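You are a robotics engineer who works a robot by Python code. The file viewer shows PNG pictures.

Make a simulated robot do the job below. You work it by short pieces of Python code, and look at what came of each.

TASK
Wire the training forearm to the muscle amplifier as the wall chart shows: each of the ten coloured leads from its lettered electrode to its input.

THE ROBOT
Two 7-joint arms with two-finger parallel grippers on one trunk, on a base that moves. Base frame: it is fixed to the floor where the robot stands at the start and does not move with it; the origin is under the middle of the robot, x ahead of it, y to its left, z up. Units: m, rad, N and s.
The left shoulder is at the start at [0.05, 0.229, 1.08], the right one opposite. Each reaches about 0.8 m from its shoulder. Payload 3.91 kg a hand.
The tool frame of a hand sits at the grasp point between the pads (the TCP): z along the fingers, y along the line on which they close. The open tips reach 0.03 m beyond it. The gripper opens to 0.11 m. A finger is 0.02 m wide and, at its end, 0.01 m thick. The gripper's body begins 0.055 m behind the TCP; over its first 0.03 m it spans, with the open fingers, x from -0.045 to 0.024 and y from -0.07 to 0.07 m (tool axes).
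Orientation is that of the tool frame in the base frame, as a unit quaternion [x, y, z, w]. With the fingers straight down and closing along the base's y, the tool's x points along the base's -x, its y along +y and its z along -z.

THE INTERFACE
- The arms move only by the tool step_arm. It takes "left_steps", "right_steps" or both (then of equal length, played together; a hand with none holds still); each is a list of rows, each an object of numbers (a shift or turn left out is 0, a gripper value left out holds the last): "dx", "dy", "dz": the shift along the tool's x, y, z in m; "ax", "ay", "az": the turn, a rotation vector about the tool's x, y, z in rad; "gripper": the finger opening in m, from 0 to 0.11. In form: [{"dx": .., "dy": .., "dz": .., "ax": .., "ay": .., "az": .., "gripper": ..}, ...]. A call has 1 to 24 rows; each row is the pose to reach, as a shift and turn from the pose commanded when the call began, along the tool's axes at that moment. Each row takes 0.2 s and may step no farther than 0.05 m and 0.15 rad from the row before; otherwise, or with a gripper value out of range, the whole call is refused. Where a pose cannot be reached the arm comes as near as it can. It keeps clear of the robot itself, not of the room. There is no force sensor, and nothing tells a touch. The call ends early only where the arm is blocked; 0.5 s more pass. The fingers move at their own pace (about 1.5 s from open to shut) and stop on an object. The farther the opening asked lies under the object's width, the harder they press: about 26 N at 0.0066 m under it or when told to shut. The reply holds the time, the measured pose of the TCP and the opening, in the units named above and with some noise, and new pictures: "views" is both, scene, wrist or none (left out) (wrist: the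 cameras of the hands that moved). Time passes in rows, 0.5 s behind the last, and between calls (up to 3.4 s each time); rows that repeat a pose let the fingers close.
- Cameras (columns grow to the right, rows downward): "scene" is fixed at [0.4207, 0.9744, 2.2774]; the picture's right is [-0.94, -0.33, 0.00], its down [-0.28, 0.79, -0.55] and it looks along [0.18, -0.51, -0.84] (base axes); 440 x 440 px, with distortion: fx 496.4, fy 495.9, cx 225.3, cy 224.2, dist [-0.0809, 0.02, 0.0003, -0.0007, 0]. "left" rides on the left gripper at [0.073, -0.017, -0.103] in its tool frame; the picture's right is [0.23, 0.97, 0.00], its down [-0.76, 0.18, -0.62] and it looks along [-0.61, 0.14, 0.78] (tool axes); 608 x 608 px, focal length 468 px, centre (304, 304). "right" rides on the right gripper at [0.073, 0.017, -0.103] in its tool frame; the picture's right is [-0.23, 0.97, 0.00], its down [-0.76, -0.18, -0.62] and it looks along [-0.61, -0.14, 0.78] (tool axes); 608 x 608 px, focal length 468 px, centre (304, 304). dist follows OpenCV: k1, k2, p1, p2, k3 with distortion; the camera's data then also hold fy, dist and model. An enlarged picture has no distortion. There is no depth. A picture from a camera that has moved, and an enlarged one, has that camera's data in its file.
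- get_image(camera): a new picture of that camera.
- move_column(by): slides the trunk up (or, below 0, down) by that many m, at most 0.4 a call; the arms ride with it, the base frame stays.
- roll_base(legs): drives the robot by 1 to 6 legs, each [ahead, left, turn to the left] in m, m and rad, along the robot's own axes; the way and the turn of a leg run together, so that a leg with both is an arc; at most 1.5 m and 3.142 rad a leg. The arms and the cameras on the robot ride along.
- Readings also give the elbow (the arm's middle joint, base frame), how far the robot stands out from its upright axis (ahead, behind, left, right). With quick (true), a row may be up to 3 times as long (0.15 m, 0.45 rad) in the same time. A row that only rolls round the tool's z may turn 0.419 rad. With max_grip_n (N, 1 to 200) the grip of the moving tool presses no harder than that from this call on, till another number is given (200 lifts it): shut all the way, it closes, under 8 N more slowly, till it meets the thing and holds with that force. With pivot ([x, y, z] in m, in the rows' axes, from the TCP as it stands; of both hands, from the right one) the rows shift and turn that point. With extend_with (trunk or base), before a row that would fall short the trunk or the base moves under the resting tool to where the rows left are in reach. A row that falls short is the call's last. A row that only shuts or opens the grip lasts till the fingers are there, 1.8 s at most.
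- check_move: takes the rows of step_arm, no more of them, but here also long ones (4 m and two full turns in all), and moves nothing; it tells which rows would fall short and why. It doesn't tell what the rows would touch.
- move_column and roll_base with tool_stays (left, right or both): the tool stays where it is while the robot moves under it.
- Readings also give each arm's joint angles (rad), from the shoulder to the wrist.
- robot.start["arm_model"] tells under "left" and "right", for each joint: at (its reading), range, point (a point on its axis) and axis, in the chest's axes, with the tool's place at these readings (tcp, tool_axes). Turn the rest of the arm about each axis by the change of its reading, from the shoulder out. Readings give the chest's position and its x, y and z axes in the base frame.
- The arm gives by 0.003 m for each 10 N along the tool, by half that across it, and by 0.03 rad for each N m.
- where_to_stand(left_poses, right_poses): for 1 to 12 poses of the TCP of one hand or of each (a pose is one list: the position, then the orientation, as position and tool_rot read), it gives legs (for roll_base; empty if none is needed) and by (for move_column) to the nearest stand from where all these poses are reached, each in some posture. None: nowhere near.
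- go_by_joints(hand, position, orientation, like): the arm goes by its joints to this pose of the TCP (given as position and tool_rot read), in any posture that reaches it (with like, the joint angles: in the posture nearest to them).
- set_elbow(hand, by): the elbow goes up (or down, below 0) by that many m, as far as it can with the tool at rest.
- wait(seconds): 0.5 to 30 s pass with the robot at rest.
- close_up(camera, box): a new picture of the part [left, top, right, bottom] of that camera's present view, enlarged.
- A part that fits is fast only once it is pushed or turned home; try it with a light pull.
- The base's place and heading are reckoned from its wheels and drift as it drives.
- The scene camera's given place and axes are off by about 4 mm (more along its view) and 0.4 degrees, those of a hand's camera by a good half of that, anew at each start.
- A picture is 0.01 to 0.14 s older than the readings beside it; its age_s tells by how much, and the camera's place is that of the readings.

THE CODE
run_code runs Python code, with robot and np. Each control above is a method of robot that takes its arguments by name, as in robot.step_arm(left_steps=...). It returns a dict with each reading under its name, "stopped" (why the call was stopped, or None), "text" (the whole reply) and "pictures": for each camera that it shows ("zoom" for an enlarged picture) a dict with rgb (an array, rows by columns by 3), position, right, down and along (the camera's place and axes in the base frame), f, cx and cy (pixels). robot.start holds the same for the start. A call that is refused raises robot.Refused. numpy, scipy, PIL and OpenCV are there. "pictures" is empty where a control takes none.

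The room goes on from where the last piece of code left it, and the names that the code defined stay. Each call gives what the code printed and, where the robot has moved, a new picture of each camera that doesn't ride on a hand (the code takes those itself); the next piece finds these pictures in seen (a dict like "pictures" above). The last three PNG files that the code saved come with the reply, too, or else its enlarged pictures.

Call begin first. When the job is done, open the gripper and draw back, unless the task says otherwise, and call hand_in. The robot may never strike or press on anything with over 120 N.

Request:
begin()

```text
The code runs in /workdir/runs/start0.
time_s: 0.0
left_position: [0.3794, 0.1722, 1.1044]
left_tool_rot: [0.001, 1.0, -0.001, 0.001]
left_width: 0.1101
left_joint angles: [1.876, 0.735, -1.227, 1.862, -1.162, 2.011, -1.881]
left_elbow: [0.2782, 0.4229, 1.1595]
right_position: [0.3286, -0.1286, 1.1275]
right_tool_rot: [0.0, 1.0, 0.001, 0.0]
right_width: 0.11
right_joint angles: [1.932, 0.62, -1.157, 1.934, -1.025, 2.011, -1.637]
right_elbow: [0.2929, -0.3928, 1.1816]
trunk travel left (down, up): [-0.3, 0.203]
robot x, y, heading: [0.0013, -0.0006, 0.002]
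stands out: [0.424, 0.295, 0.491, 0.462]
chest position: [-0.0, 0.0006, 1.0802]
chest axes: [[1.0, 0.0, 0.0], [0.0, 1.0, 0.0], [0.0, 0.0, 1.0]]
at 0 s; pictures: scene
```

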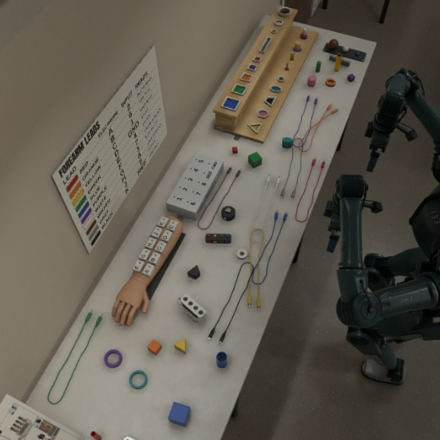

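```python
import json
print(robot.start.keys())
print(json.dumps(robot.start["arm_model"]))
print(robot.start['text'])
from PIL import Image
def save(p,name):
    Image.fromarray(np.asarray(p['rgb']).astype(np.uint8)).save(name)
r=robot.close_up(camera="scene",box=[40,35,200,255]); save(r['pictures']['zoom'],'a.png'); print({k:v for k,v in r['pictures']['zoom'].items() if k!='rgb'}, r['pictures']['zoom']['rgb'].shape)
r=robot.close_up(camera="scene",box=[100,130,260,330]); save(r['pictures']['zoom'],'b.png')
r=robot.close_up(camera="scene",box=[190,80,360,360]); save(r['pictures']['zoom'],'c.png')
```

```text
dict_keys(['stopped', 'text', 'time_s', 'left_position', 'left_tool_rot', 'left_width', 'left_joint angles', 'left_elbow', 'right_position', 'right_tool_rot', 'right_width', 'right_joint angles', 'right_elbow', 'trunk travel left (down, up)', 'robot x, y, heading', 'stands out', 'chest position', 'chest axes', 'pictures', 'arm_model'])
{"left": {"at": [1.87605, 0.73496, -1.22679, 1.86244, -1.16221, 2.00992, -1.88094], "range": [[-1.15192, 2.96706], [-0.40143, 2.56563], [-2.56563, 2.56563], [0.03491, 2.51327], [-2.86234, 2.86234], [-2.00713, 2.00713], [-3.00197, 3.00197]], "point": [[0.05, 0.1646, 0.0], [0.05, 0.229, 0.0], [0.1158, 0.2914, 0.0207], [0.2794, 0.4229, 0.0793], [0.3223, 0.349, 0.1274], [0.3786, 0.1732, 0.2143], [0.3787, 0.1732, 0.1593]], "axis": [[0.0, -1.0, 0.0], [-0.3005, 0.0, 0.9538], [-0.7076, -0.6705, -0.223], [0.4986, -0.2503, -0.8299], [-0.2761, 0.8617, -0.4257], [0.9522, 0.3056, 0.0012], [-0.0013, 0.0002, 1.0]], "slides": [false, false, false, false, false, false, false], "tcp": [0.3789, 0.1732, 0.0243], "tool_axes": [[-1.0, -0.0004, -0.0013], [-0.0004, 1.0, -0.0002], [0.0013, -0.0002, -1.0]]}, "right": {"at": [1.93225, 0.61942, -1.15628, 1.93452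, -1.02486, 2.00992, -1.63764], "range": [[-1.15192, 2.96706], [-0.40143, 2.56563], [-2.56563, 2.56563], [0.03491, 2.51327], [-2.86234, 2.86234], [-2.00713, 2.00713], [-3.00197, 3.00197]], "point": [[0.05, -0.1646, 0.0], [0.05, -0.229, 0.0], [0.1208, -0.283, 0.0268], [0.2932, -0.3941, 0.1005], [0.3158, -0.3129, 0.1507], [0.3281, -0.1287, 0.2375], [0.3281, -0.1287, 0.1825]], "axis": [[0.0, -1.0, 0.0], [0.3536, 0.0, -0.9354], [0.7616, -0.5806, 0.2879], [-0.5423, -0.3279, 0.7736], [0.0605, 0.9031, 0.4252], [-0.9978, 0.0668, 0.0], [0.0, 0.0, -1.0]], "slides": [false, false, false, false, false, false, false], "tcp": [0.3281, -0.1287, 0.0475], "tool_axes": [[-1.0, 0.0, 0.0], [0.0, 1.0, 0.0], [0.0, 0.0, -1.0]]}}
time_s: 0.0
left_position: [0.3794, 0.1722, 1.1044]
left_tool_rot: [0.001, 1.0, -0.001, 0.001]
left_width: 0.1101
left_joint angles: [1.876, 0.735, -1.227, 1.862, -1.162, 2.011, -1.881]
left_elbow: [0.2782, 0.4229, 1.1595]
right_position: [0.3286, -0.1286, 1.1275]
right_tool_rot: [0.0, 1.0, 0.001, 0.0]
right_width: 0.11
right_joint angles: [1.932, 0.62, -1.157, 1.934, -1.025, 2.011, -1.637]
right_elbow: [0.2929, -0.3928, 1.1816]
trunk travel left (down, up): [-0.3, 0.203]
robot x, y, heading: [0.0013, -0.0006, 0.002]
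stands out: [0.424, 0.295, 0.491, 0.462]
chest position: [-0.0, 0.0006, 1.0802]
chest axes: [[1.0, 0.0, 0.0], [0.0, 1.0, 0.0], [0.0, 0.0, 1.0]]
{'position': array([0.4207, 0.9744, 2.2774]), 'right': array([-0.944 , -0.3301,  0.    ]), 'down': array([-0.2767,  0.7913, -0.5453]), 'along': array([ 0.18  , -0.5147, -0.8382]), 'f': 971.2, 'cx': 429.9, 'cy': 378.9, 'age_s': 0.052} (440, 440, 3)
at 0 s; pictures: a.png, b.png, c.png
```

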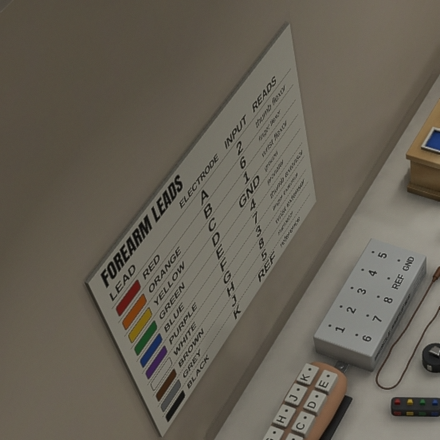

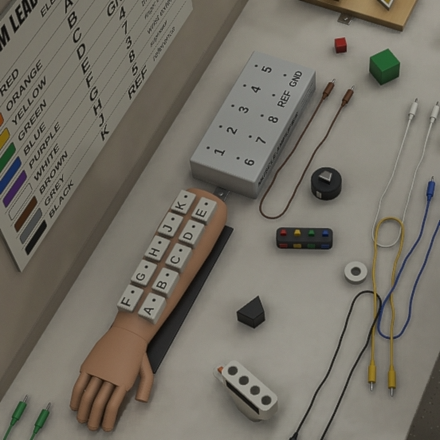

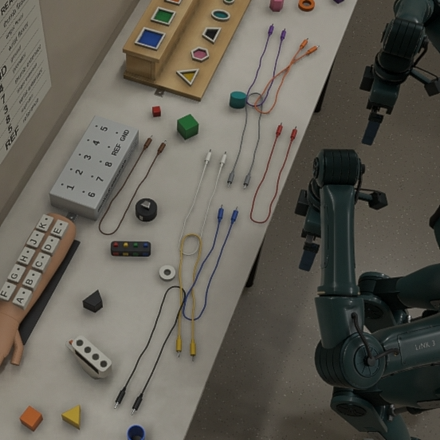

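```python
import cv2
r=robot.close_up(camera="scene",box=[50,90,170,210]); p=r['pictures']['zoom']
Image.fromarray(p['rgb']).resize((1000,1000),Image.BICUBIC).save('a.png')
r=robot.get_image(camera="left"); save(r['pictures']['left'],'b.png'); print({k:v for k,v in r['pictures']['left'].items() if k!='rgb'})
r=robot.get_image(camera="right"); save(r['pictures']['right'],'c.png'); print({k:v for k,v in r['pictures']['right'].items() if k!='rgb'})
print({k:v for k,v in robot.start['pictures']['scene'].items() if k!='rgb'})
```

```text
{'position': array([0.3056, 0.1548, 1.209 ]), 'right': array([-2.266e-01,  9.740e-01, -8.000e-04]), 'down': array([0.7607, 0.1775, 0.6242]), 'along': array([ 0.6082,  0.1408, -0.7812]), 'f': 467.6, 'cx': 304.0, 'cy': 304.0, 'age_s': 0.038}
{'position': array([ 0.2564, -0.1116,  1.2291]), 'right': array([ 2.286e-01,  9.735e-01, -7.000e-04]), 'down': array([ 0.7612, -0.1783,  0.6235]), 'along': array([ 0.6068, -0.1431, -0.7819]), 'f': 467.6, 'cx': 304.0, 'cy': 304.0, 'age_s': 0.041}
{'position': array([0.4207, 0.9744, 2.2774]), 'right': array([-0.944 , -0.3301,  0.    ]), 'down': array([-0.2767,  0.7913, -0.5453]), 'along': array([ 0.18  , -0.5147, -0.8382]), 'f': 496.4, 'cx': 225.3, 'cy': 224.2, 'fy': 495.9, 'dist': array([-0.0809,  0.02  ,  0.0003, -0.0007,  0.    ]), 'model': 'radial', 'age_s': 0.052}
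at 0 s; pictures: a.png, b.png, c.png
```

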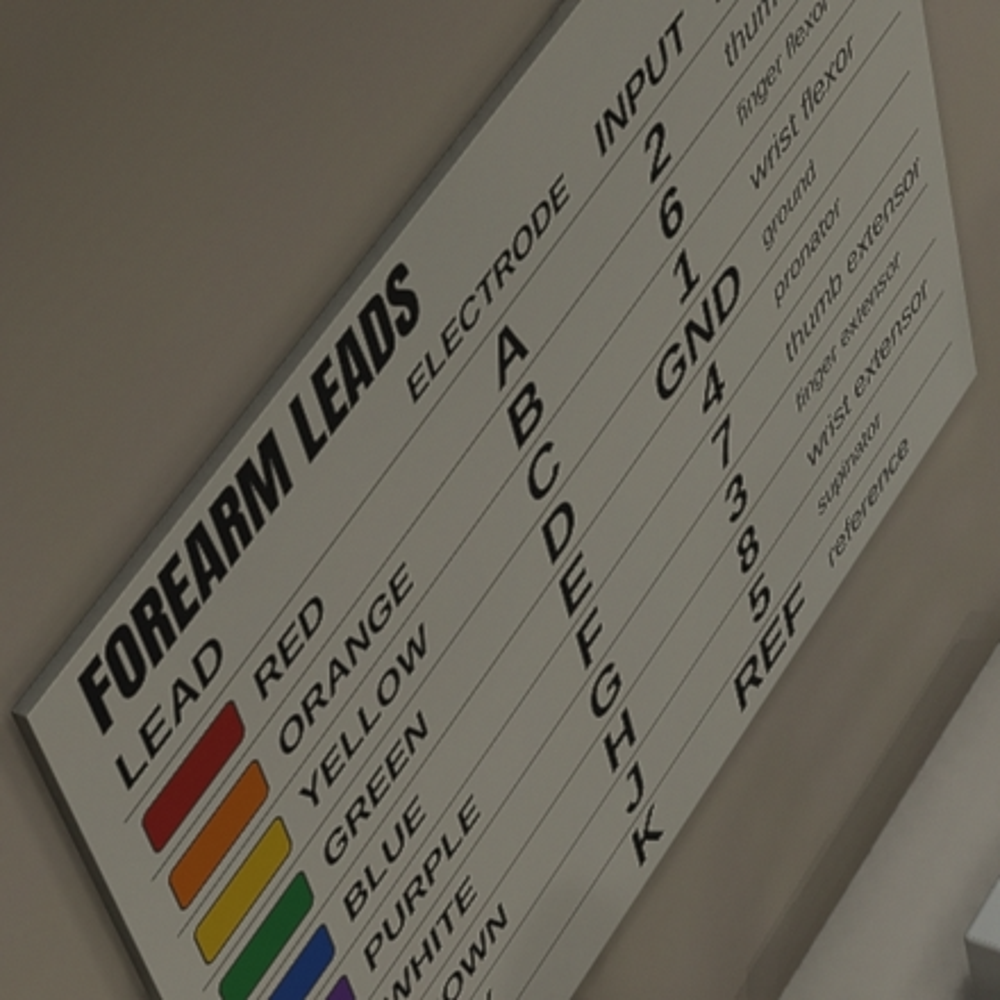

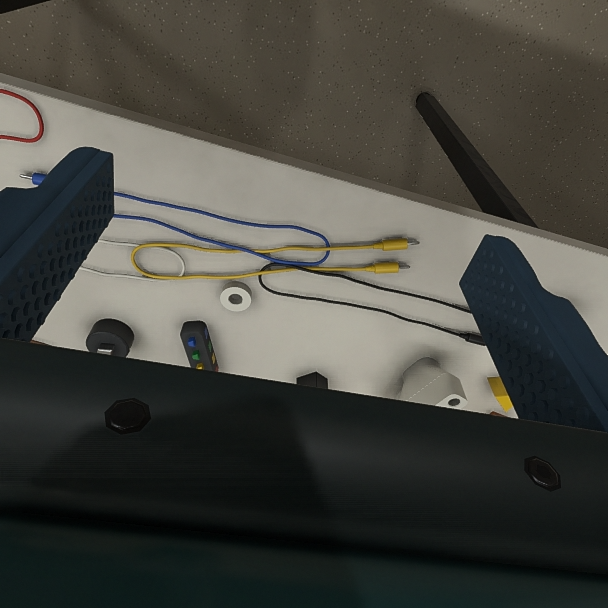

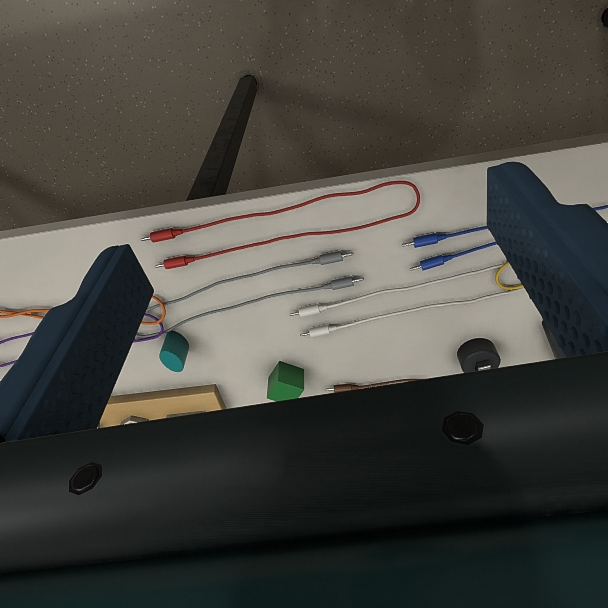

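```python
from scipy.spatial.transform import Rotation as Rot
np.set_printoptions(precision=4,suppress=True,linewidth=160)
def ray(p,u,v):
    if 'dist' in p and p['dist'] is not None and np.any(np.asarray(p['dist'])!=0):
        K=np.array([[p['f'],0,p['cx']],[0,p.get('fy',p['f']),p['cy']],[0,0,1]])
        x,y=cv2.undistortPoints(np.array([[[u,v]]],float),K,np.asarray(p['dist'],float))[0,0]
    else:
        x=(u-p['cx'])/p['f']; y=(v-p['cy'])/p['f']
    d=np.asarray(p['along'])+x*np.asarray(p['right'])+y*np.asarray(p['down'])
    return np.asarray(p['position'],float), d/np.linalg.norm(d)
def onz(p,u,v,z):
    o,d=ray(p,u,v); return o+d*(z-o[2])/d[2]
def proj(p,X):
    X=np.atleast_2d(X)-np.asarray(p['position'])
    c=np.stack([X@p['right'],X@p['down'],X@p['along']],1)
    x=c[:,0]/c[:,2]; y=c[:,1]/c[:,2]
    if 'dist' in p and p['dist'] is not None:
        k1,k2,p1,p2,k3=p['dist']; r2=x*x+y*y; s=1+k1*r2+k2*r2*r2+k3*r2**3
        x,y=x*s+2*p1*x*y+p2*(r2+2*x*x), y*s+p1*(r2+2*y*y)+2*p2*x*y
    return np.stack([p['cx']+p['f']*x,p['cy']+p.get('fy',p['f'])*y],1)
def tri(obs):
    A=np.zeros((3,3));b=np.zeros(3);R=[]
    for p,u,v in obs:
        o,d=ray(p,u,v); M=np.eye(3)-np.outer(d,d); A+=M;b+=M@o;R.append((o,M))
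    X=np.linalg.solve(A,b); return X,[round(float(np.linalg.norm(M@(X-o))),4) for o,M in R]
L0=robot.get_image(camera="left")['pictures']['left']; R0=robot.get_image(camera="right")['pictures']['right']
def zoom(cam,box,name=None,size=None):
    p=robot.close_up(camera=cam,box=[float(b) for b in box])['pictures']['zoom']
    if name:
        im=Image.fromarray(p['rgb'])
        if size: im=im.resize((size,size),Image.BICUBIC)
        im.save(name)
    return p
Z1=zoom('scene',[155,145,235,225],'a.png',880)
Z2=zoom('scene',[115,205,195,285],'b.png',880)
Z3=zoom('scene',[225,195,305,275],'c.png',880)
```

```text
at 0 s; pictures: a.png, b.png, c.png
```

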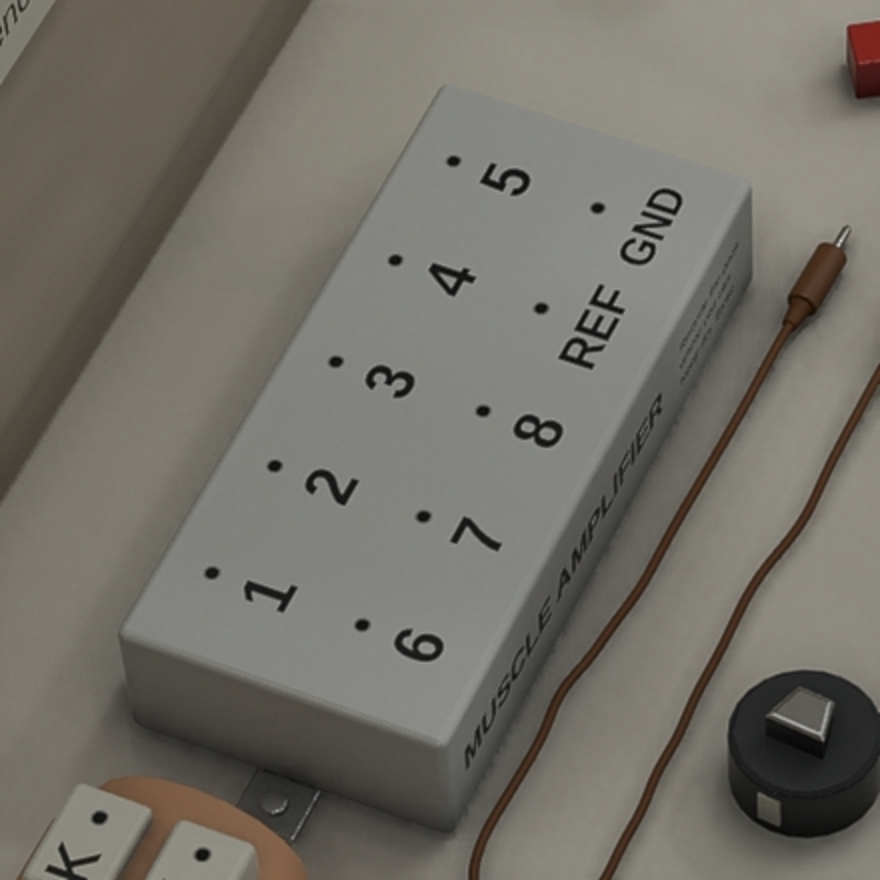

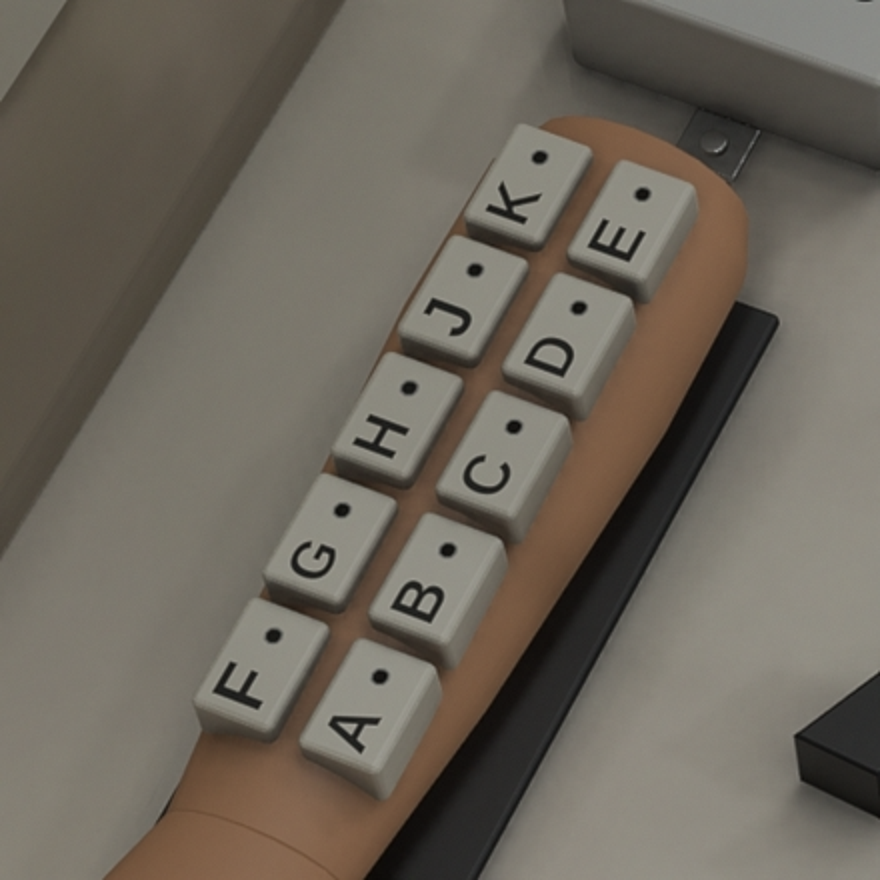

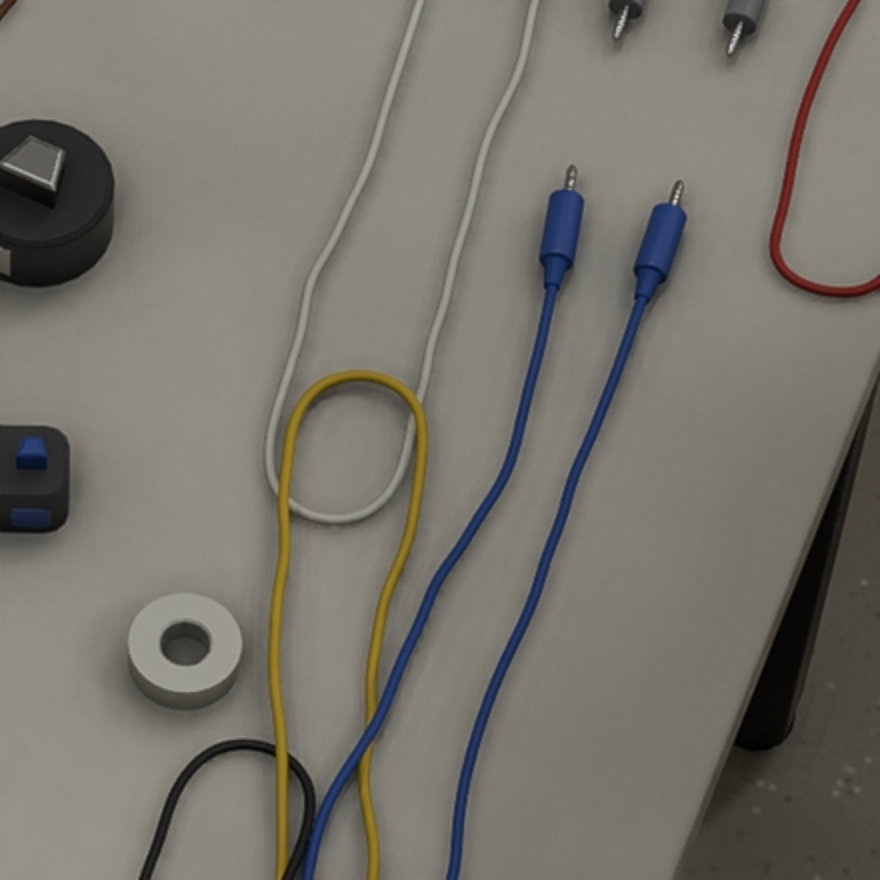

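```python
print(tri([(Z3,572/2,167/2),(R0,409,268)]))
print(tri([(Z3,679/2,182/2),(R0,403,245),(L0,20,176)]))
print(tri([(Z3,618/2,40/2),(R0,363,279)]))
print(tri([(Z3,185/2,643/2),(L0,236,299)]))
print(tri([(Z3,360/2,375/2),(L0,133,260),(R0,496,277)]))
Z4=zoom('scene',[195,175,235,215],'a.png',880)
```

```text
(array([ 0.5817, -0.0641,  0.7808]), [0.0015, 0.0015])
(array([ 0.5461, -0.0681,  0.7842]), [0.0012, 0.0009, 0.0005])
(array([ 0.5817, -0.1179,  0.7843]), [0.0007, 0.0007])
(array([0.6471, 0.1532, 0.7842]), [0.0002, 0.0002])
(array([0.6241, 0.0354, 0.7757]), [0.0023, 0.001, 0.0033])
at 0 s; pictures: a.png
```

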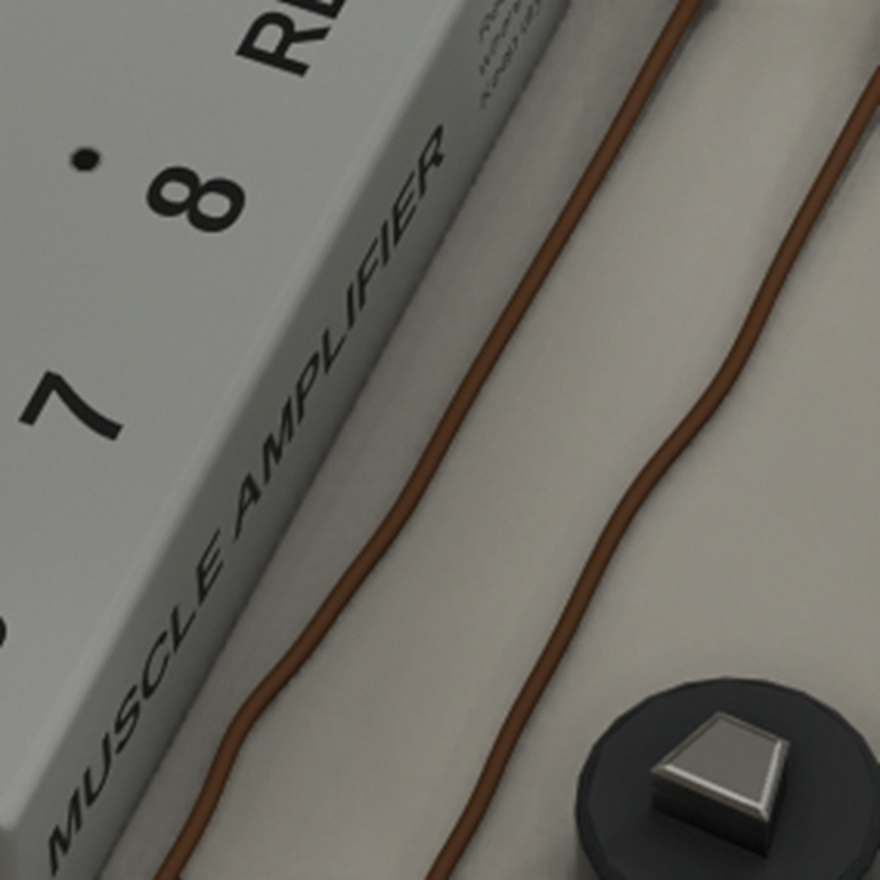

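```python
from PIL import ImageDraw
def ortho(pics,xr,yr,z,res=0.001,grid=0.1,name=None):
    # picture: up=+x, left=+y
    xs=np.arange(xr[1],xr[0],-res); ys=np.arange(yr[1],yr[0],-res)
    XX,YY=np.meshgrid(xs,ys,indexing='ij'); P=np.stack([XX.ravel(),YY.ravel(),np.full(XX.size,z)],1)
    out=np.zeros(XX.shape+(3,),np.uint8); best=np.full(XX.shape,-1e9)
    for p in pics:
        uv=proj(p,P).reshape(XX.shape+(2,)).astype(np.float32); h,w=p['rgb'].shape[:2]
        m=np.minimum(np.minimum(uv[...,0],w-1-uv[...,0]),np.minimum(uv[...,1],h-1-uv[...,1]))
        front=((P-p['position'])@p['along']).reshape(XX.shape)>0
        im=cv2.remap(np.ascontiguousarray(p['rgb']),uv[...,0],uv[...,1],cv2.INTER_CUBIC)
        k=(m>0)&(m>best)&front; out[k]=im[k]; best[k]=m[k]
    im=Image.fromarray(out); d=ImageDraw.Draw(im)
    if grid:
        for x in np.arange(np.ceil(xr[0]/grid)*grid,xr[1],grid):
            r=(xr[1]-x)/res; 
            for y in np.arange(np.ceil(yr[0]/grid)*grid,yr[1],grid):
                c=(yr[1]-y)/res; d.line([c-4,r,c+4,r],fill=(0,255,255)); d.line([c,r-4,c,r+4],fill=(0,255,255))
            d.text((2,r-5),'%.2f'%x,fill=(255,255,0))
        for y in np.arange(np.ceil(yr[0]/grid)*grid,yr[1],grid):
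            d.text(((yr[1]-y)/res-10,2),'%.2f'%y,fill=(255,255,0))
    if name: im.save(name)
    return im
def mosaic(xr,yr,z=0.78,size=90):
    S=robot.start['pictures']['scene']; pics=[]
    step=0.26
    nx=int(np.ceil((xr[1]-xr[0])/step)); ny=int(np.ceil((yr[1]-yr[0])/step))
    for i in range(nx):
        for j in range(ny):
            c=proj(S,[xr[0]+(i+.5)*(xr[1]-xr[0])/nx,yr[0]+(j+.5)*(yr[1]-yr[0])/ny,z])[0]
            u=np.clip(c[0]-size/2,0,440-size); v=np.clip(c[1]-size/2,0,440-size)
            pics.append(zoom('scene',[u,v,u+size,v+size]))
    return pics
M0=mosaic([0.45,1.1],[-0.8,0.9],size=110)
ortho(M0,[0.42,1.12],[-0.85,0.15],0.78,res=0.0008,name='a.png'); ortho(M0,[0.42,1.12],[-0.15,0.9],0.78,res=0.0008,name='b.png')
print(robot.wait(seconds=0.5)['time_s'])
```

```text
0.5
at 1 s; pictures: scene, a.png, b.png
```

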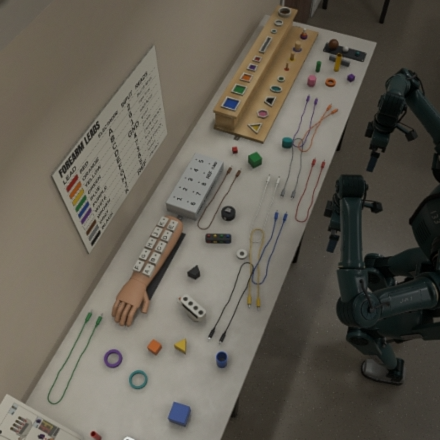

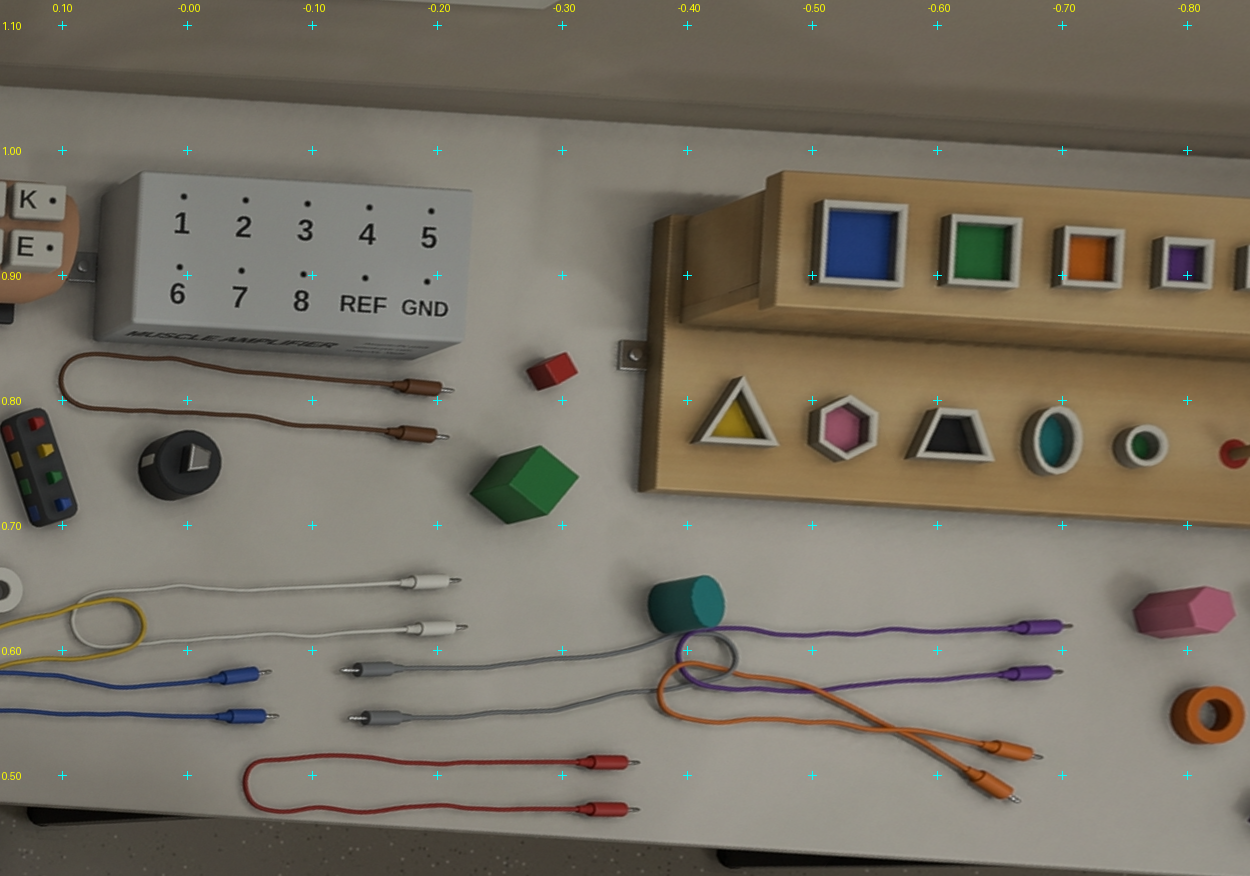

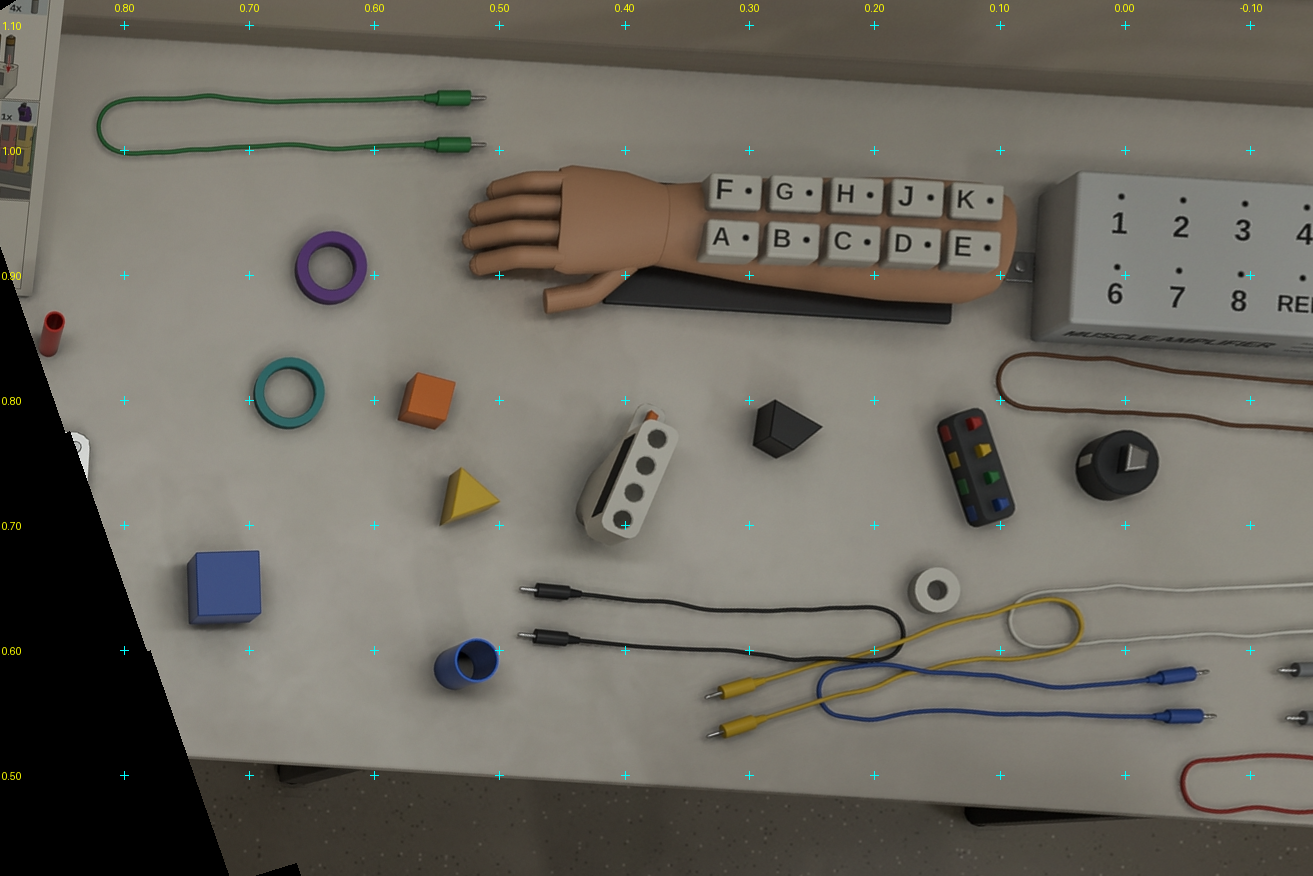

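```python
import time, os
print(os.cpu_count())
t=time.time(); r=robot.wait(seconds=2); print('wall',time.time()-t, r['text'])
t=time.time()
zoom('scene',[300,240,440,400],'a.png',880); zoom('scene',[350,90,430,180],'b.png',880); zoom('scene',[310,170,400,260],'c.png',880)
print(time.time()-t)
```

```text
2
wall 1.0735547542572021 time_s: 2.5
left_position: [0.3794, 0.1722, 1.1044]
left_tool_rot: [0.001, 1.0, -0.001, 0.001]
left_width: 0.1101
left_joint angles: [1.876, 0.735, -1.227, 1.862, -1.162, 2.011, -1.881]
left_elbow: [0.2782, 0.4229, 1.1595]
right_position: [0.3286, -0.1286, 1.1275]
right_tool_rot: [0.0, 1.0, 0.001, 0.0]
right_width: 0.11
right_joint angles: [1.932, 0.62, -1.157, 1.934, -1.025, 2.011, -1.637]
right_elbow: [0.2929, -0.3928, 1.1816]
trunk travel left (down, up): [-0.3, 0.203]
robot x, y, heading: [0.0013, -0.0006, 0.002]
stands out: [0.424, 0.295, 0.491, 0.462]
chest position: [-0.0, 0.0006, 1.0802]
chest axes: [[1.0, 0.0, 0.0], [0.0, 1.0, 0.0], [0.0, 0.0, 1.0]]
3.343764543533325
at 3 s; pictures: scene, a.png, b.png, c.png
```

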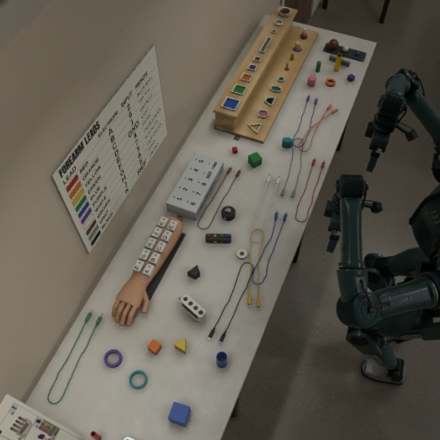

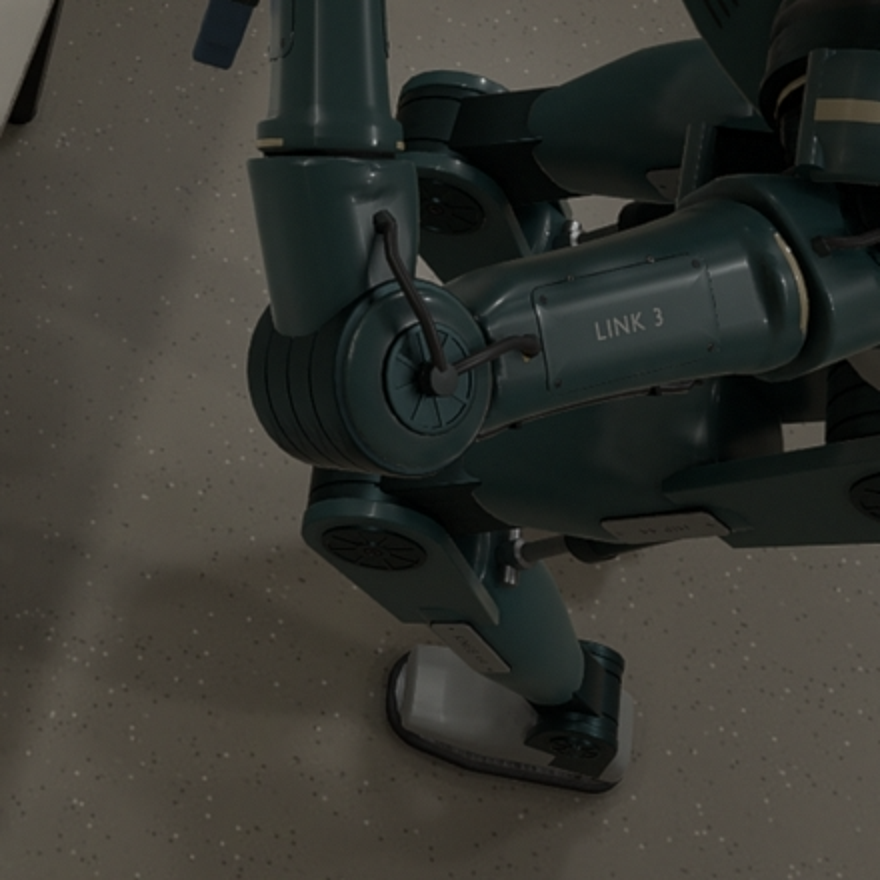

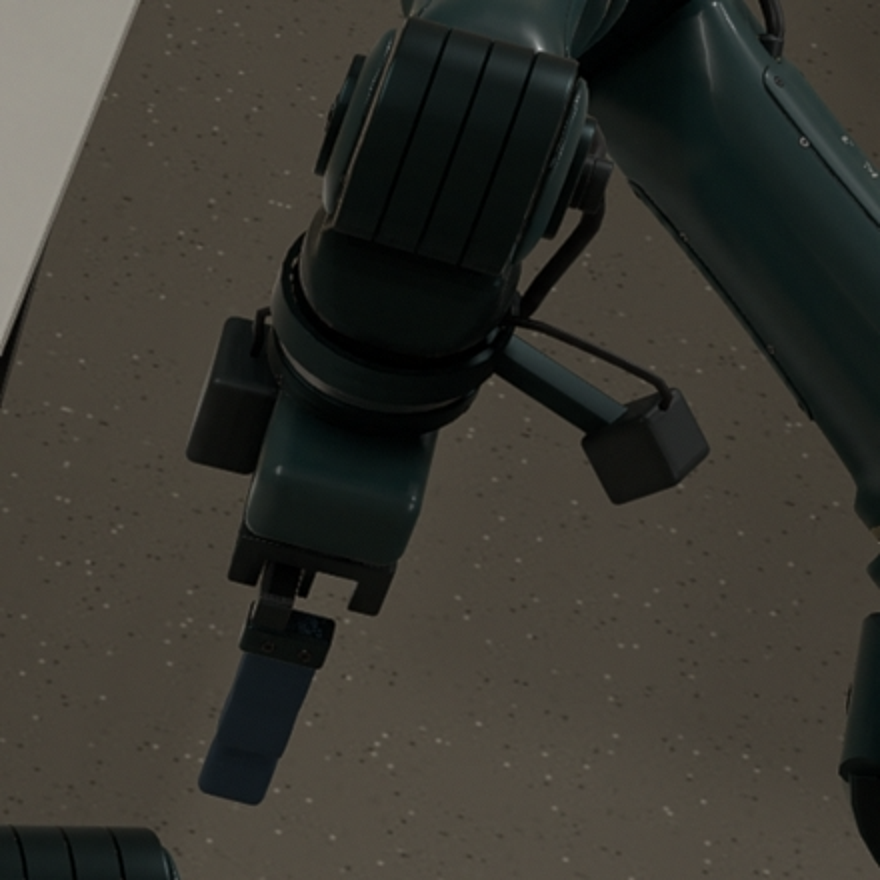

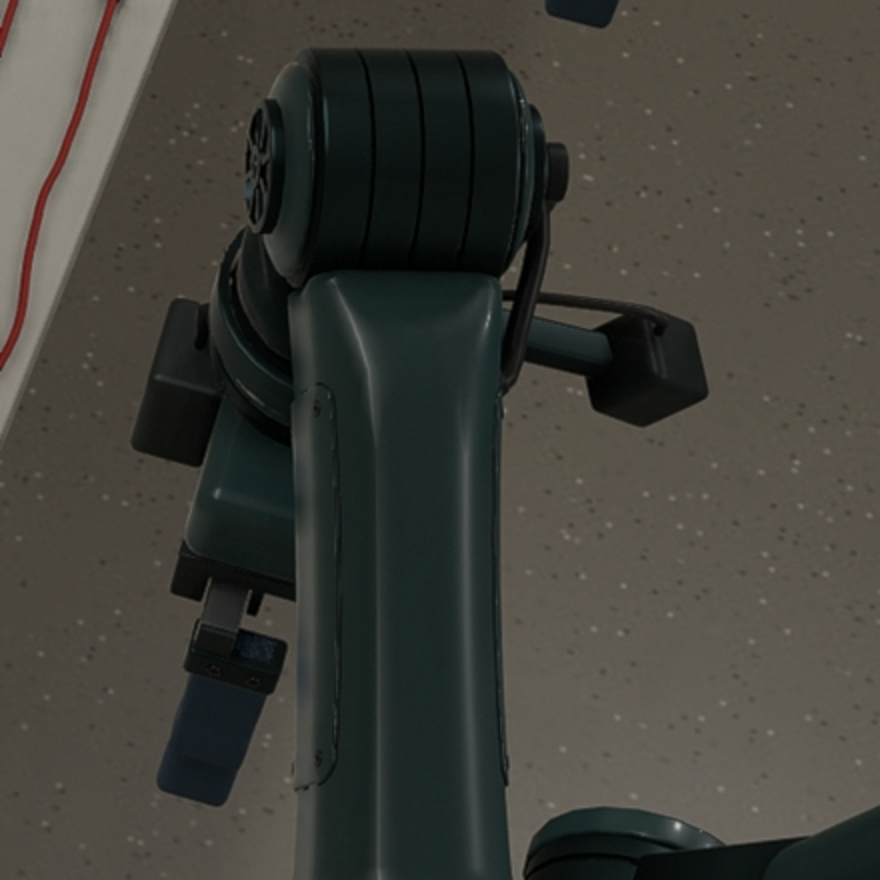

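```python
lib=r'''
import numpy as np, cv2, time
from scipy.spatial.transform import Rotation as Rot
from scipy.optimize import least_squares
AM=robot.start['arm_model']
ST={}
def upd(r):
    for k,v in r.items():
        if k not in('pictures','text'): ST[k]=v
    if r.get('stopped'): print('STOPPED:',r['stopped'])
    return r
def pose(h):
    return np.array(ST[h+'_position'],float), Rot.from_quat(ST[h+'_tool_rot']).as_matrix()
def chest():
    return np.array(ST['chest position'],float), np.array(ST['chest axes'],float).T
def fk_c(h,q):
    m=AM[h]; R=np.eye(3); t=np.zeros(3); pts=[]; axs=[]
    for i in range(7):
        a=np.array(m['axis'][i]); a=a/np.linalg.norm(a); p=np.array(m['point'][i])
        pts.append(R@p+t); axs.append(R@a)
        Ri=Rot.from_rotvec(a*(q[i]-m['at'][i])).as_matrix()
        t=t+R@(p-Ri@p); R=R@Ri
    T=np.array(m['tool_axes']).T
    return R@np.array(m['tcp'])+t, R@T, np.array(pts), np.array(axs)
def fk(h,q=None,ch=None):
    if q is None: q=ST[h+'_joint angles']
    c,C=ch if ch is not None else chest()
    p,R,pts,axs=fk_c(h,q); return C@p+c, C@R, pts@C.T+c
def ik(h,p,R,q0,ch=None,it=60,marg=0.03,pull=0.1):
    c,C=ch if ch is not None else chest()
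    pc=C.T@(np.asarray(p)-c); Rc=C.T@R; rg=np.array(AM[h]['range']); q=np.array(q0,float); mid=rg.mean(1); hw=(rg[:,1]-rg[:,0])/2
    for k in range(it):
        pp,RR,pts,axs=fk_c(h,q)
        e=np.r_[pc-pp,0.2*Rot.from_matrix(Rc@RR.T).as_rotvec()]
        J=np.vstack([np.cross(axs,pp-pts).T,0.2*axs.T])
        Ji=J.T@np.linalg.inv(J@J.T+1e-4*np.eye(6))
        dq=Ji@e
        if k<it-10: dq+=(np.eye(7)-np.linalg.pinv(J)@J)@(-pull*((q-mid)/hw)**3)
        n=np.abs(dq).max()
        if n>0.3: dq*=0.3/n
        q=np.clip(q+dq,rg[:,0]+marg,rg[:,1]-marg)
    return q,np.linalg.norm(e)
def unit(v):
    v=np.asarray(v,float); return v/np.linalg.norm(v)
UP=np.array([0,0,1.])
def hdir(yaw): return np.array([np.cos(np.radians(yaw)),np.sin(np.radians(yaw)),0])
def Rzx(z,x):
    z=unit(z); x=unit(np.asarray(x)-z*np.dot(x,z)); return np.stack([x,np.cross(z,x),z],1)
def R_ins(yaw,th):
    # fingers lean th deg from straight down toward heading yaw; camera underneath/behind
    h=hdir(yaw); t=np.radians(th); return Rzx(-UP*np.cos(t)+h*np.sin(t), -UP*np.sin(t)-h*np.cos(t))
def R_pick(yaw,th):
    # pin points along heading yaw; fingers th deg below level; camera on top
    d=hdir(yaw); t=np.radians(th); return Rzx(d*np.cos(t)-UP*np.sin(t), d*np.sin(t)+UP*np.cos(t))
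def quat(R): return Rot.from_matrix(R).as_quat().tolist()
CMD={}
def sync(h=None):
    for k in ([h] if h else ['left','right']): CMD[k]=pose(k)
def rowof(p0,R0,p,R,g=None):
    d=R0.T@(p-p0); a=Rot.from_matrix(R0.T@R).as_rotvec()
    r=dict(dx=float(d[0]),dy=float(d[1]),dz=float(d[2]),ax=float(a[0]),ay=float(a[1]),az=float(a[2]))
    if g is not None: r['gripper']=float(g)
    return r
def interp(A,B,s):
    rv=Rot.from_matrix(A[1].T@B[1]).as_rotvec()
    return A[0]+(B[0]-A[0])*s, A[1]@Rot.from_rotvec(rv*s).as_matrix()
def nrows(A,B,v,w):
    return max(1,int(np.ceil(max(np.linalg.norm(B[0]-A[0])/v, Rot.from_matrix(A[1].T@B[1]).magnitude()/w)-1e-9)))
def path(ways,v=0.03,w=0.12):
    # ways: dict hand-> list of (p,R), equal lengths
    cur={h:CMD[h] for h in ways}; out={h:[] for h in ways}
    for i in range(len(next(iter(ways.values())))):
        tg={h:(np.asarray(ways[h][i][0],float) if ways[h][i][0] is not None else cur[h][0], ways[h][i][1] if ways[h][i][1] is not None else cur[h][1]) for h in ways}
        n=max(nrows(cur[h],tg[h],v,w) for h in ways)
        for h in ways: out[h]+=[interp(cur[h],tg[h],(k+1)/n) for k in range(n)]
        cur=tg
    return out
def play(P,g=None,**kw):
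    n=len(next(iter(P.values()))); r=None
    for s in range(0,n,24):
        a={}
        for h in P:
            gg=g.get(h) if isinstance(g,dict) else g
            a[h+'_steps']=[rowof(*CMD[h],p,R,gg) for p,R in P[h][s:s+24]]
        r=upd(robot.step_arm(**a,**kw)); bad=False
        for h in P:
            CMD[h]=P[h][s:s+24][-1]
            e=np.linalg.norm(pose(h)[0]-CMD[h][0]); ea=Rot.from_matrix(pose(h)[1].T@CMD[h][1]).magnitude()
            if e>0.008 or ea>0.05: print('OFF',h,round(e,4),round(ea,3)); bad=True
        if r.get('stopped') or bad:
            print(r['text'][:300]); raise RuntimeError('move fell short')
    return r
def mv(h,p=None,R=None,g=None,v=0.03,w=0.12,**kw):
    return play(path({h:[(p,R)]},v,w),g,**kw)
def mvs(h,ways,g=None,v=0.03,w=0.12,**kw):
    return play(path({h:ways},v,w),g,**kw)
def mv2(L,Rr,g=None,v=0.03,w=0.12,**kw):
    return play(path({'left':L,'right':Rr},v,w),g,**kw)
def grip(h,g,**kw):
    r=upd(robot.step_arm(**{h+'_steps':[{'gripper':float(g)}]},**kw)); return ST[h+'_width']
def chk(h,ways):
    rows=[]; cur=CMD[h]
    for p,R in ways:
        cur=(np.asarray(p,float) if p is not None else cur[0], R if R is not None else cur[1]); rows.append(rowof(*CMD[h],*cur))
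    r=robot.check_move(**{h+'_steps':rows}); return r['text']
def gbj(h,p,R,like=None):
    kw={} if like is None else {'like':[float(x) for x in like]}
    r=upd(robot.go_by_joints(hand=h,position=[float(x) for x in p],orientation=quat(R),**kw)); sync(h); return r
def column(by,**kw):
    r=upd(robot.move_column(by=float(by),**kw)); sync(); return r
def roll(legs,**kw):
    r=upd(robot.roll_base(legs=[[float(x) for x in l] for l in legs],**kw)); sync(); return r
def img(cam,name=None):
    p=robot.get_image(camera=cam)['pictures'][cam]
    if name: save(p,name)
    return p
def st():
    for h in('left','right'):
        print(h,np.array(ST[h+'_position']),'w',ST[h+'_width'],'q',np.round(ST[h+'_joint angles'],2),'el',np.array(ST[h+'_elbow']))
    print('base',ST['robot x, y, heading'],'chest',ST['chest position'],'out',ST['stands out'],'t',ST['time_s'])
'''
open('/workdir/lib1.py','w').write(lib); exec(lib)
upd(robot.wait(seconds=0.5)); sync(); st()
for h in('left','right'): print(fk(h)[0],pose(h)[0], Rot.from_matrix(fk(h)[1].T@pose(h)[1]).as_rotvec())
r=robot.where_to_stand(left_poses=[[0.92,0.31,0.90]+quat(R_ins(0,38)),[0.92,0.14,0.90]+quat(R_ins(0,38))],right_poses=[[0.93,0.02,0.86]+quat(R_ins(0,38)),[0.92,-0.17,0.86]+quat(R_ins(0,38))]); print(r['text'])
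r=robot.where_to_stand(left_poses=[[1.04,0.56,0.805]+quat(R_pick(-90,40))]); print(r['text'])
print(chk('left',[([0.5,0.25,1.0],R_ins(0,38))]))
```

```text
left [0.3794 0.1722 1.1044] w 0.1101 q [ 1.88  0.74 -1.23  1.86 -1.16  2.01 -1.88] el [0.2782 0.4229 1.1595]
right [ 0.3286 -0.1286  1.1275] w 0.11 q [ 1.93  0.62 -1.16  1.93 -1.02  2.01 -1.64] el [ 0.2929 -0.3928  1.1816]
base [0.0013, -0.0006, 0.002] chest [-0.0, 0.0006, 1.0802] out [0.424, 0.295, 0.491, 0.462] t 3.0
[0.3789 0.174  1.1045] [0.3794 0.1722 1.1044] [ 0.0027 -0.0015  0.0027]
[ 0.3283 -0.1285  1.1275] [ 0.3286 -0.1286  1.1275] [-0.0031 -0.0008 -0.0019]
legs: [[0.3, 0.075, 0.0]]
by: 0.0
legs: [[0.375, 0.825, 0.0], [0.0, 0.0, -1.571]]
by: -0.2
every row is in reach
at 3 s; pictures: scene
```

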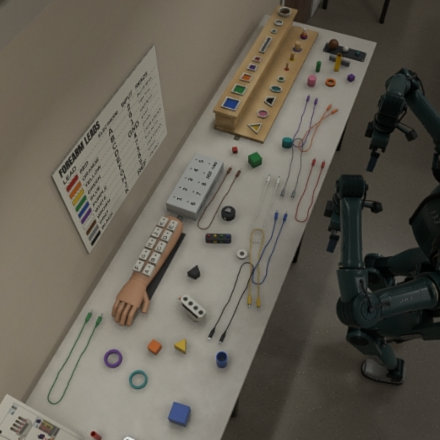

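```python
print('legs',onz(L0,424,99,0),onz(R0,249,80,0))
S0=robot.start['pictures']['scene']
print(onz(S0,296,261,0), onz(S0,234,416,0), onz(S0,339,166,0))
Zk=zoom('scene',[330,270,430,400],'a.png',880)
print({k:v for k,v in Zk.items() if k!='rgb'})
print('edge',onz(S0,218,439,0.775),onz(S0,377,42,0.775), onz(L0,0,75,0.775), onz(L0,607,248,0.775),onz(R0,0,232,0.775), onz(R0,607,137,0.775))
```

```text
legs [0.5537 0.5134 0.    ] [ 0.5013 -0.3075  0.    ]
[ 0.4846 -0.3291  0.    ] [0.5396 0.5176 0.    ] [ 0.4064 -1.0392  0.    ]
{'position': array([0.4207, 0.9744, 2.2774]), 'right': array([-0.944 , -0.3301,  0.    ]), 'down': array([-0.2767,  0.7913, -0.5453]), 'along': array([ 0.18  , -0.5147, -0.8382]), 'f': 1628.2, 'cx': -296.5, 'cy': -151.0, 'age_s': 0.082}
edge [0.5215 0.7486 0.775 ] [ 0.3957 -1.1913  0.775 ] [ 0.4586 -0.0766  0.775 ] [0.4932 0.5352 0.775 ] [ 0.4329 -0.499   0.775 ] [0.4747 0.1375 0.775 ]
at 3 s; pictures: a.png
```

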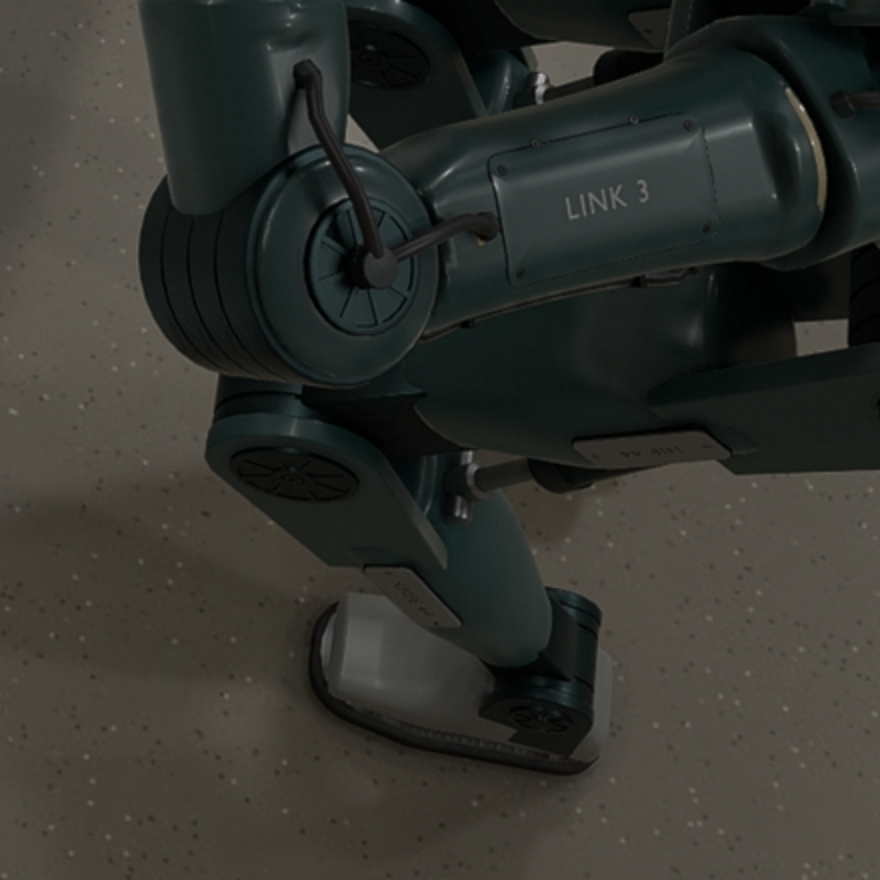

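```python
for z in (0.35,0.45): print('knee',onz(Zk,207/2,430/2,z))
print('toe',onz(Zk,310/2,660/2,0.0), onz(Zk,580/2,775/2,0))
def tryik(h,p,R,ch,n=12,seed=0):
    rng=np.random.default_rng(seed); rg=np.array(AM[h]['range']); out=[]
    for k in range(n):
        q0=np.array(AM[h]['at']) if k==0 else rng.uniform(rg[:,0],rg[:,1])*0.8
        q,e=ik(h,p,R,q0,ch)
        if e<1e-3 and not any(np.abs(q-o).max()<0.4 for o in out): out.append(q)
    return out
for cz in (1.08,1.18):
  ch=(np.array([0.27,0.08,cz]),np.eye(3))
  for h,p,R,n in [('left',[0.90,0.31,0.90],R_ins(0,38),'insF'),('right',[0.91,-0.17,0.86],R_ins(0,38),'ins5'),('left',[0.58,-0.02,0.805],R_pick(-90,38),'pick-'),('right',[0.58,-0.02,0.805],R_pick(-90,38),'pick-'),('left',[0.58,0.25,0.805],R_pick(90,38),'pick+'),('right',[0.58,0.25,0.805],R_pick(90,38),'pick+'),('right',[0.58,-0.3,0.805],R_pick(-90,38),'pick-far')]:
    for q in tryik(h,p,R,ch,6): print(cz,h,n,np.round(q,2),'el',np.round(fk(h,q,ch)[2][3],2))
```

```text
knee [0.1918 0.136  0.35  ]
knee [0.2037 0.1795 0.45  ]
toe [0.0481 0.1255 0.    ] [-0.1418  0.1429  0.    ]
1.08 left insF [ 1.57  0.76 -1.66  1.55 -2.1   1.04 -2.18] el [0.56 0.51 1.08]
1.08 right ins5 [ 1.48  0.76 -1.66  1.47 -2.14  0.95 -2.22] el [ 0.56 -0.35  1.06]
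1.08 left pick- [ 0.86  0.45 -1.41  2.04 -2.12  0.79 -0.11] el [0.54 0.43 0.9 ]
1.08 right pick- [ 1.64 -0.05 -2.15  1.79 -1.41  1.87 -2.9 ] el [ 0.63 -0.12  1.09]
1.08 left pick+ [ 1.7   0.12 -2.25  1.98 -1.49  1.8  -2.91] el [0.63 0.33 1.11]
1.08 right pick+ [ 0.93  0.23 -1.47  1.87 -2.2   0.78  0.01] el [ 0.57 -0.2   0.9 ]
1.08 right pick-far [-0.04 -0.26  0.15  2.23  1.99  1.69  0.94] el [ 0.33 -0.07  0.78]
1.08 right pick-far [-0.06 -0.11  0.06  2.23 -1.06 -1.83 -2.13] el [ 0.32 -0.12  0.77]
1.18 left insF [ 1.38  0.71 -1.7   1.46 -2.28  0.89 -2.09] el [0.56 0.5  1.13]
1.18 right ins5 [ 1.31  0.69 -1.71  1.34 -2.29  0.78 -2.13] el [ 0.56 -0.33  1.11]
1.18 left pick- [ 0.62  0.42 -1.37  1.81 -2.13  0.68 -0.41] el [0.49 0.42 0.94]
1.18 left pick- [ 0.26  0.26 -0.94  1.81 -2.23  1.   -0.71] el [0.41 0.37 0.89]
1.18 right pick- [ 1.37 -0.1  -2.25  1.57 -1.62  1.81 -2.94] el [ 0.62 -0.1   1.11]
1.18 left pick+ [ 1.44  0.07 -2.34  1.75 -1.68  1.73 -2.92] el [0.63 0.32 1.13]
1.18 left pick+ [-0.16 -0.37 -0.37  1.75  1.81  1.88  1.62] el [0.29 0.19 0.89]
1.18 left pick+ [-0.13 -0.32 -0.42  1.75 -1.27 -1.94 -1.5 ] el [0.3  0.21 0.89]
1.18 right pick+ [ 0.67  0.2  -1.43  1.65 -2.22  0.67 -0.3 ] el [ 0.51 -0.19  0.94]
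1.18 right pick-far [-0.17 -0.2   0.14  1.99  2.09  1.54  1.27] el [ 0.29 -0.09  0.88]
1.18 right pick-far [-0.18 -0.06  0.05  1.99 -0.96 -1.66 -1.8 ] el [ 0.28 -0.13  0.87]
at 3 s; pictures: none, as the robot has not moved
```

```python
column(0.08); st()
roll([[0.26,0.08,0]]); st()
t=time.time()
mv2([([0.80,0.24,1.03],R_ins(0,15))],[([0.80,-0.09,1.0],R_ins(0,15))]); st(); print(time.time()-t)
a=img('left','a.png'); b=img('right','b.png')
```

```text
left [0.3796 0.1731 1.1841] w 0.1101 q [ 1.88  0.74 -1.23  1.86 -1.16  2.01 -1.88] el [0.2808 0.4234 1.2411]
right [ 0.3293 -0.1289  1.2067] w 0.11 q [ 1.94  0.62 -1.15  1.93 -1.02  2.02 -1.64] el [ 0.2929 -0.3968  1.2575]
base [0.0013, -0.0006, 0.002] chest [0.0, -0.0006, 1.1573] out [0.424, 0.295, 0.491, 0.461] t 4.6
left [0.635  0.2528 1.1845] w 0.1101 q [ 1.88  0.73 -1.23  1.86 -1.16  2.01 -1.88] el [0.5374 0.5022 1.2392]
right [ 0.5845 -0.0493  1.2072] w 0.11 q [ 1.94  0.62 -1.15  1.93 -1.02  2.02 -1.64] el [ 0.5475 -0.3136  1.2563]
base [0.2585, 0.079, -0.002] chest [0.2562, 0.0801, 1.1564] out [0.424, 0.295, 0.491, 0.461] t 6.8
left [0.8008 0.2407 1.0294] w 0.1101 q [ 1.72  0.63 -1.6   1.6  -1.66  1.48 -2.17] el [0.5658 0.4757 1.1943]
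right [ 0.7987 -0.0898  1.0001] w 0.11 q [ 1.7   0.66 -1.66  1.62 -1.68  1.41 -2.17] el [ 0.5638 -0.3221  1.1888]
base [0.2589, 0.0791, -0.002] chest [0.2562, 0.0801, 1.1567] out [0.572, 0.295, 0.459, 0.467] t 9.5
1.398174524307251
at 10 s; pictures: scene, a.png, b.png
```

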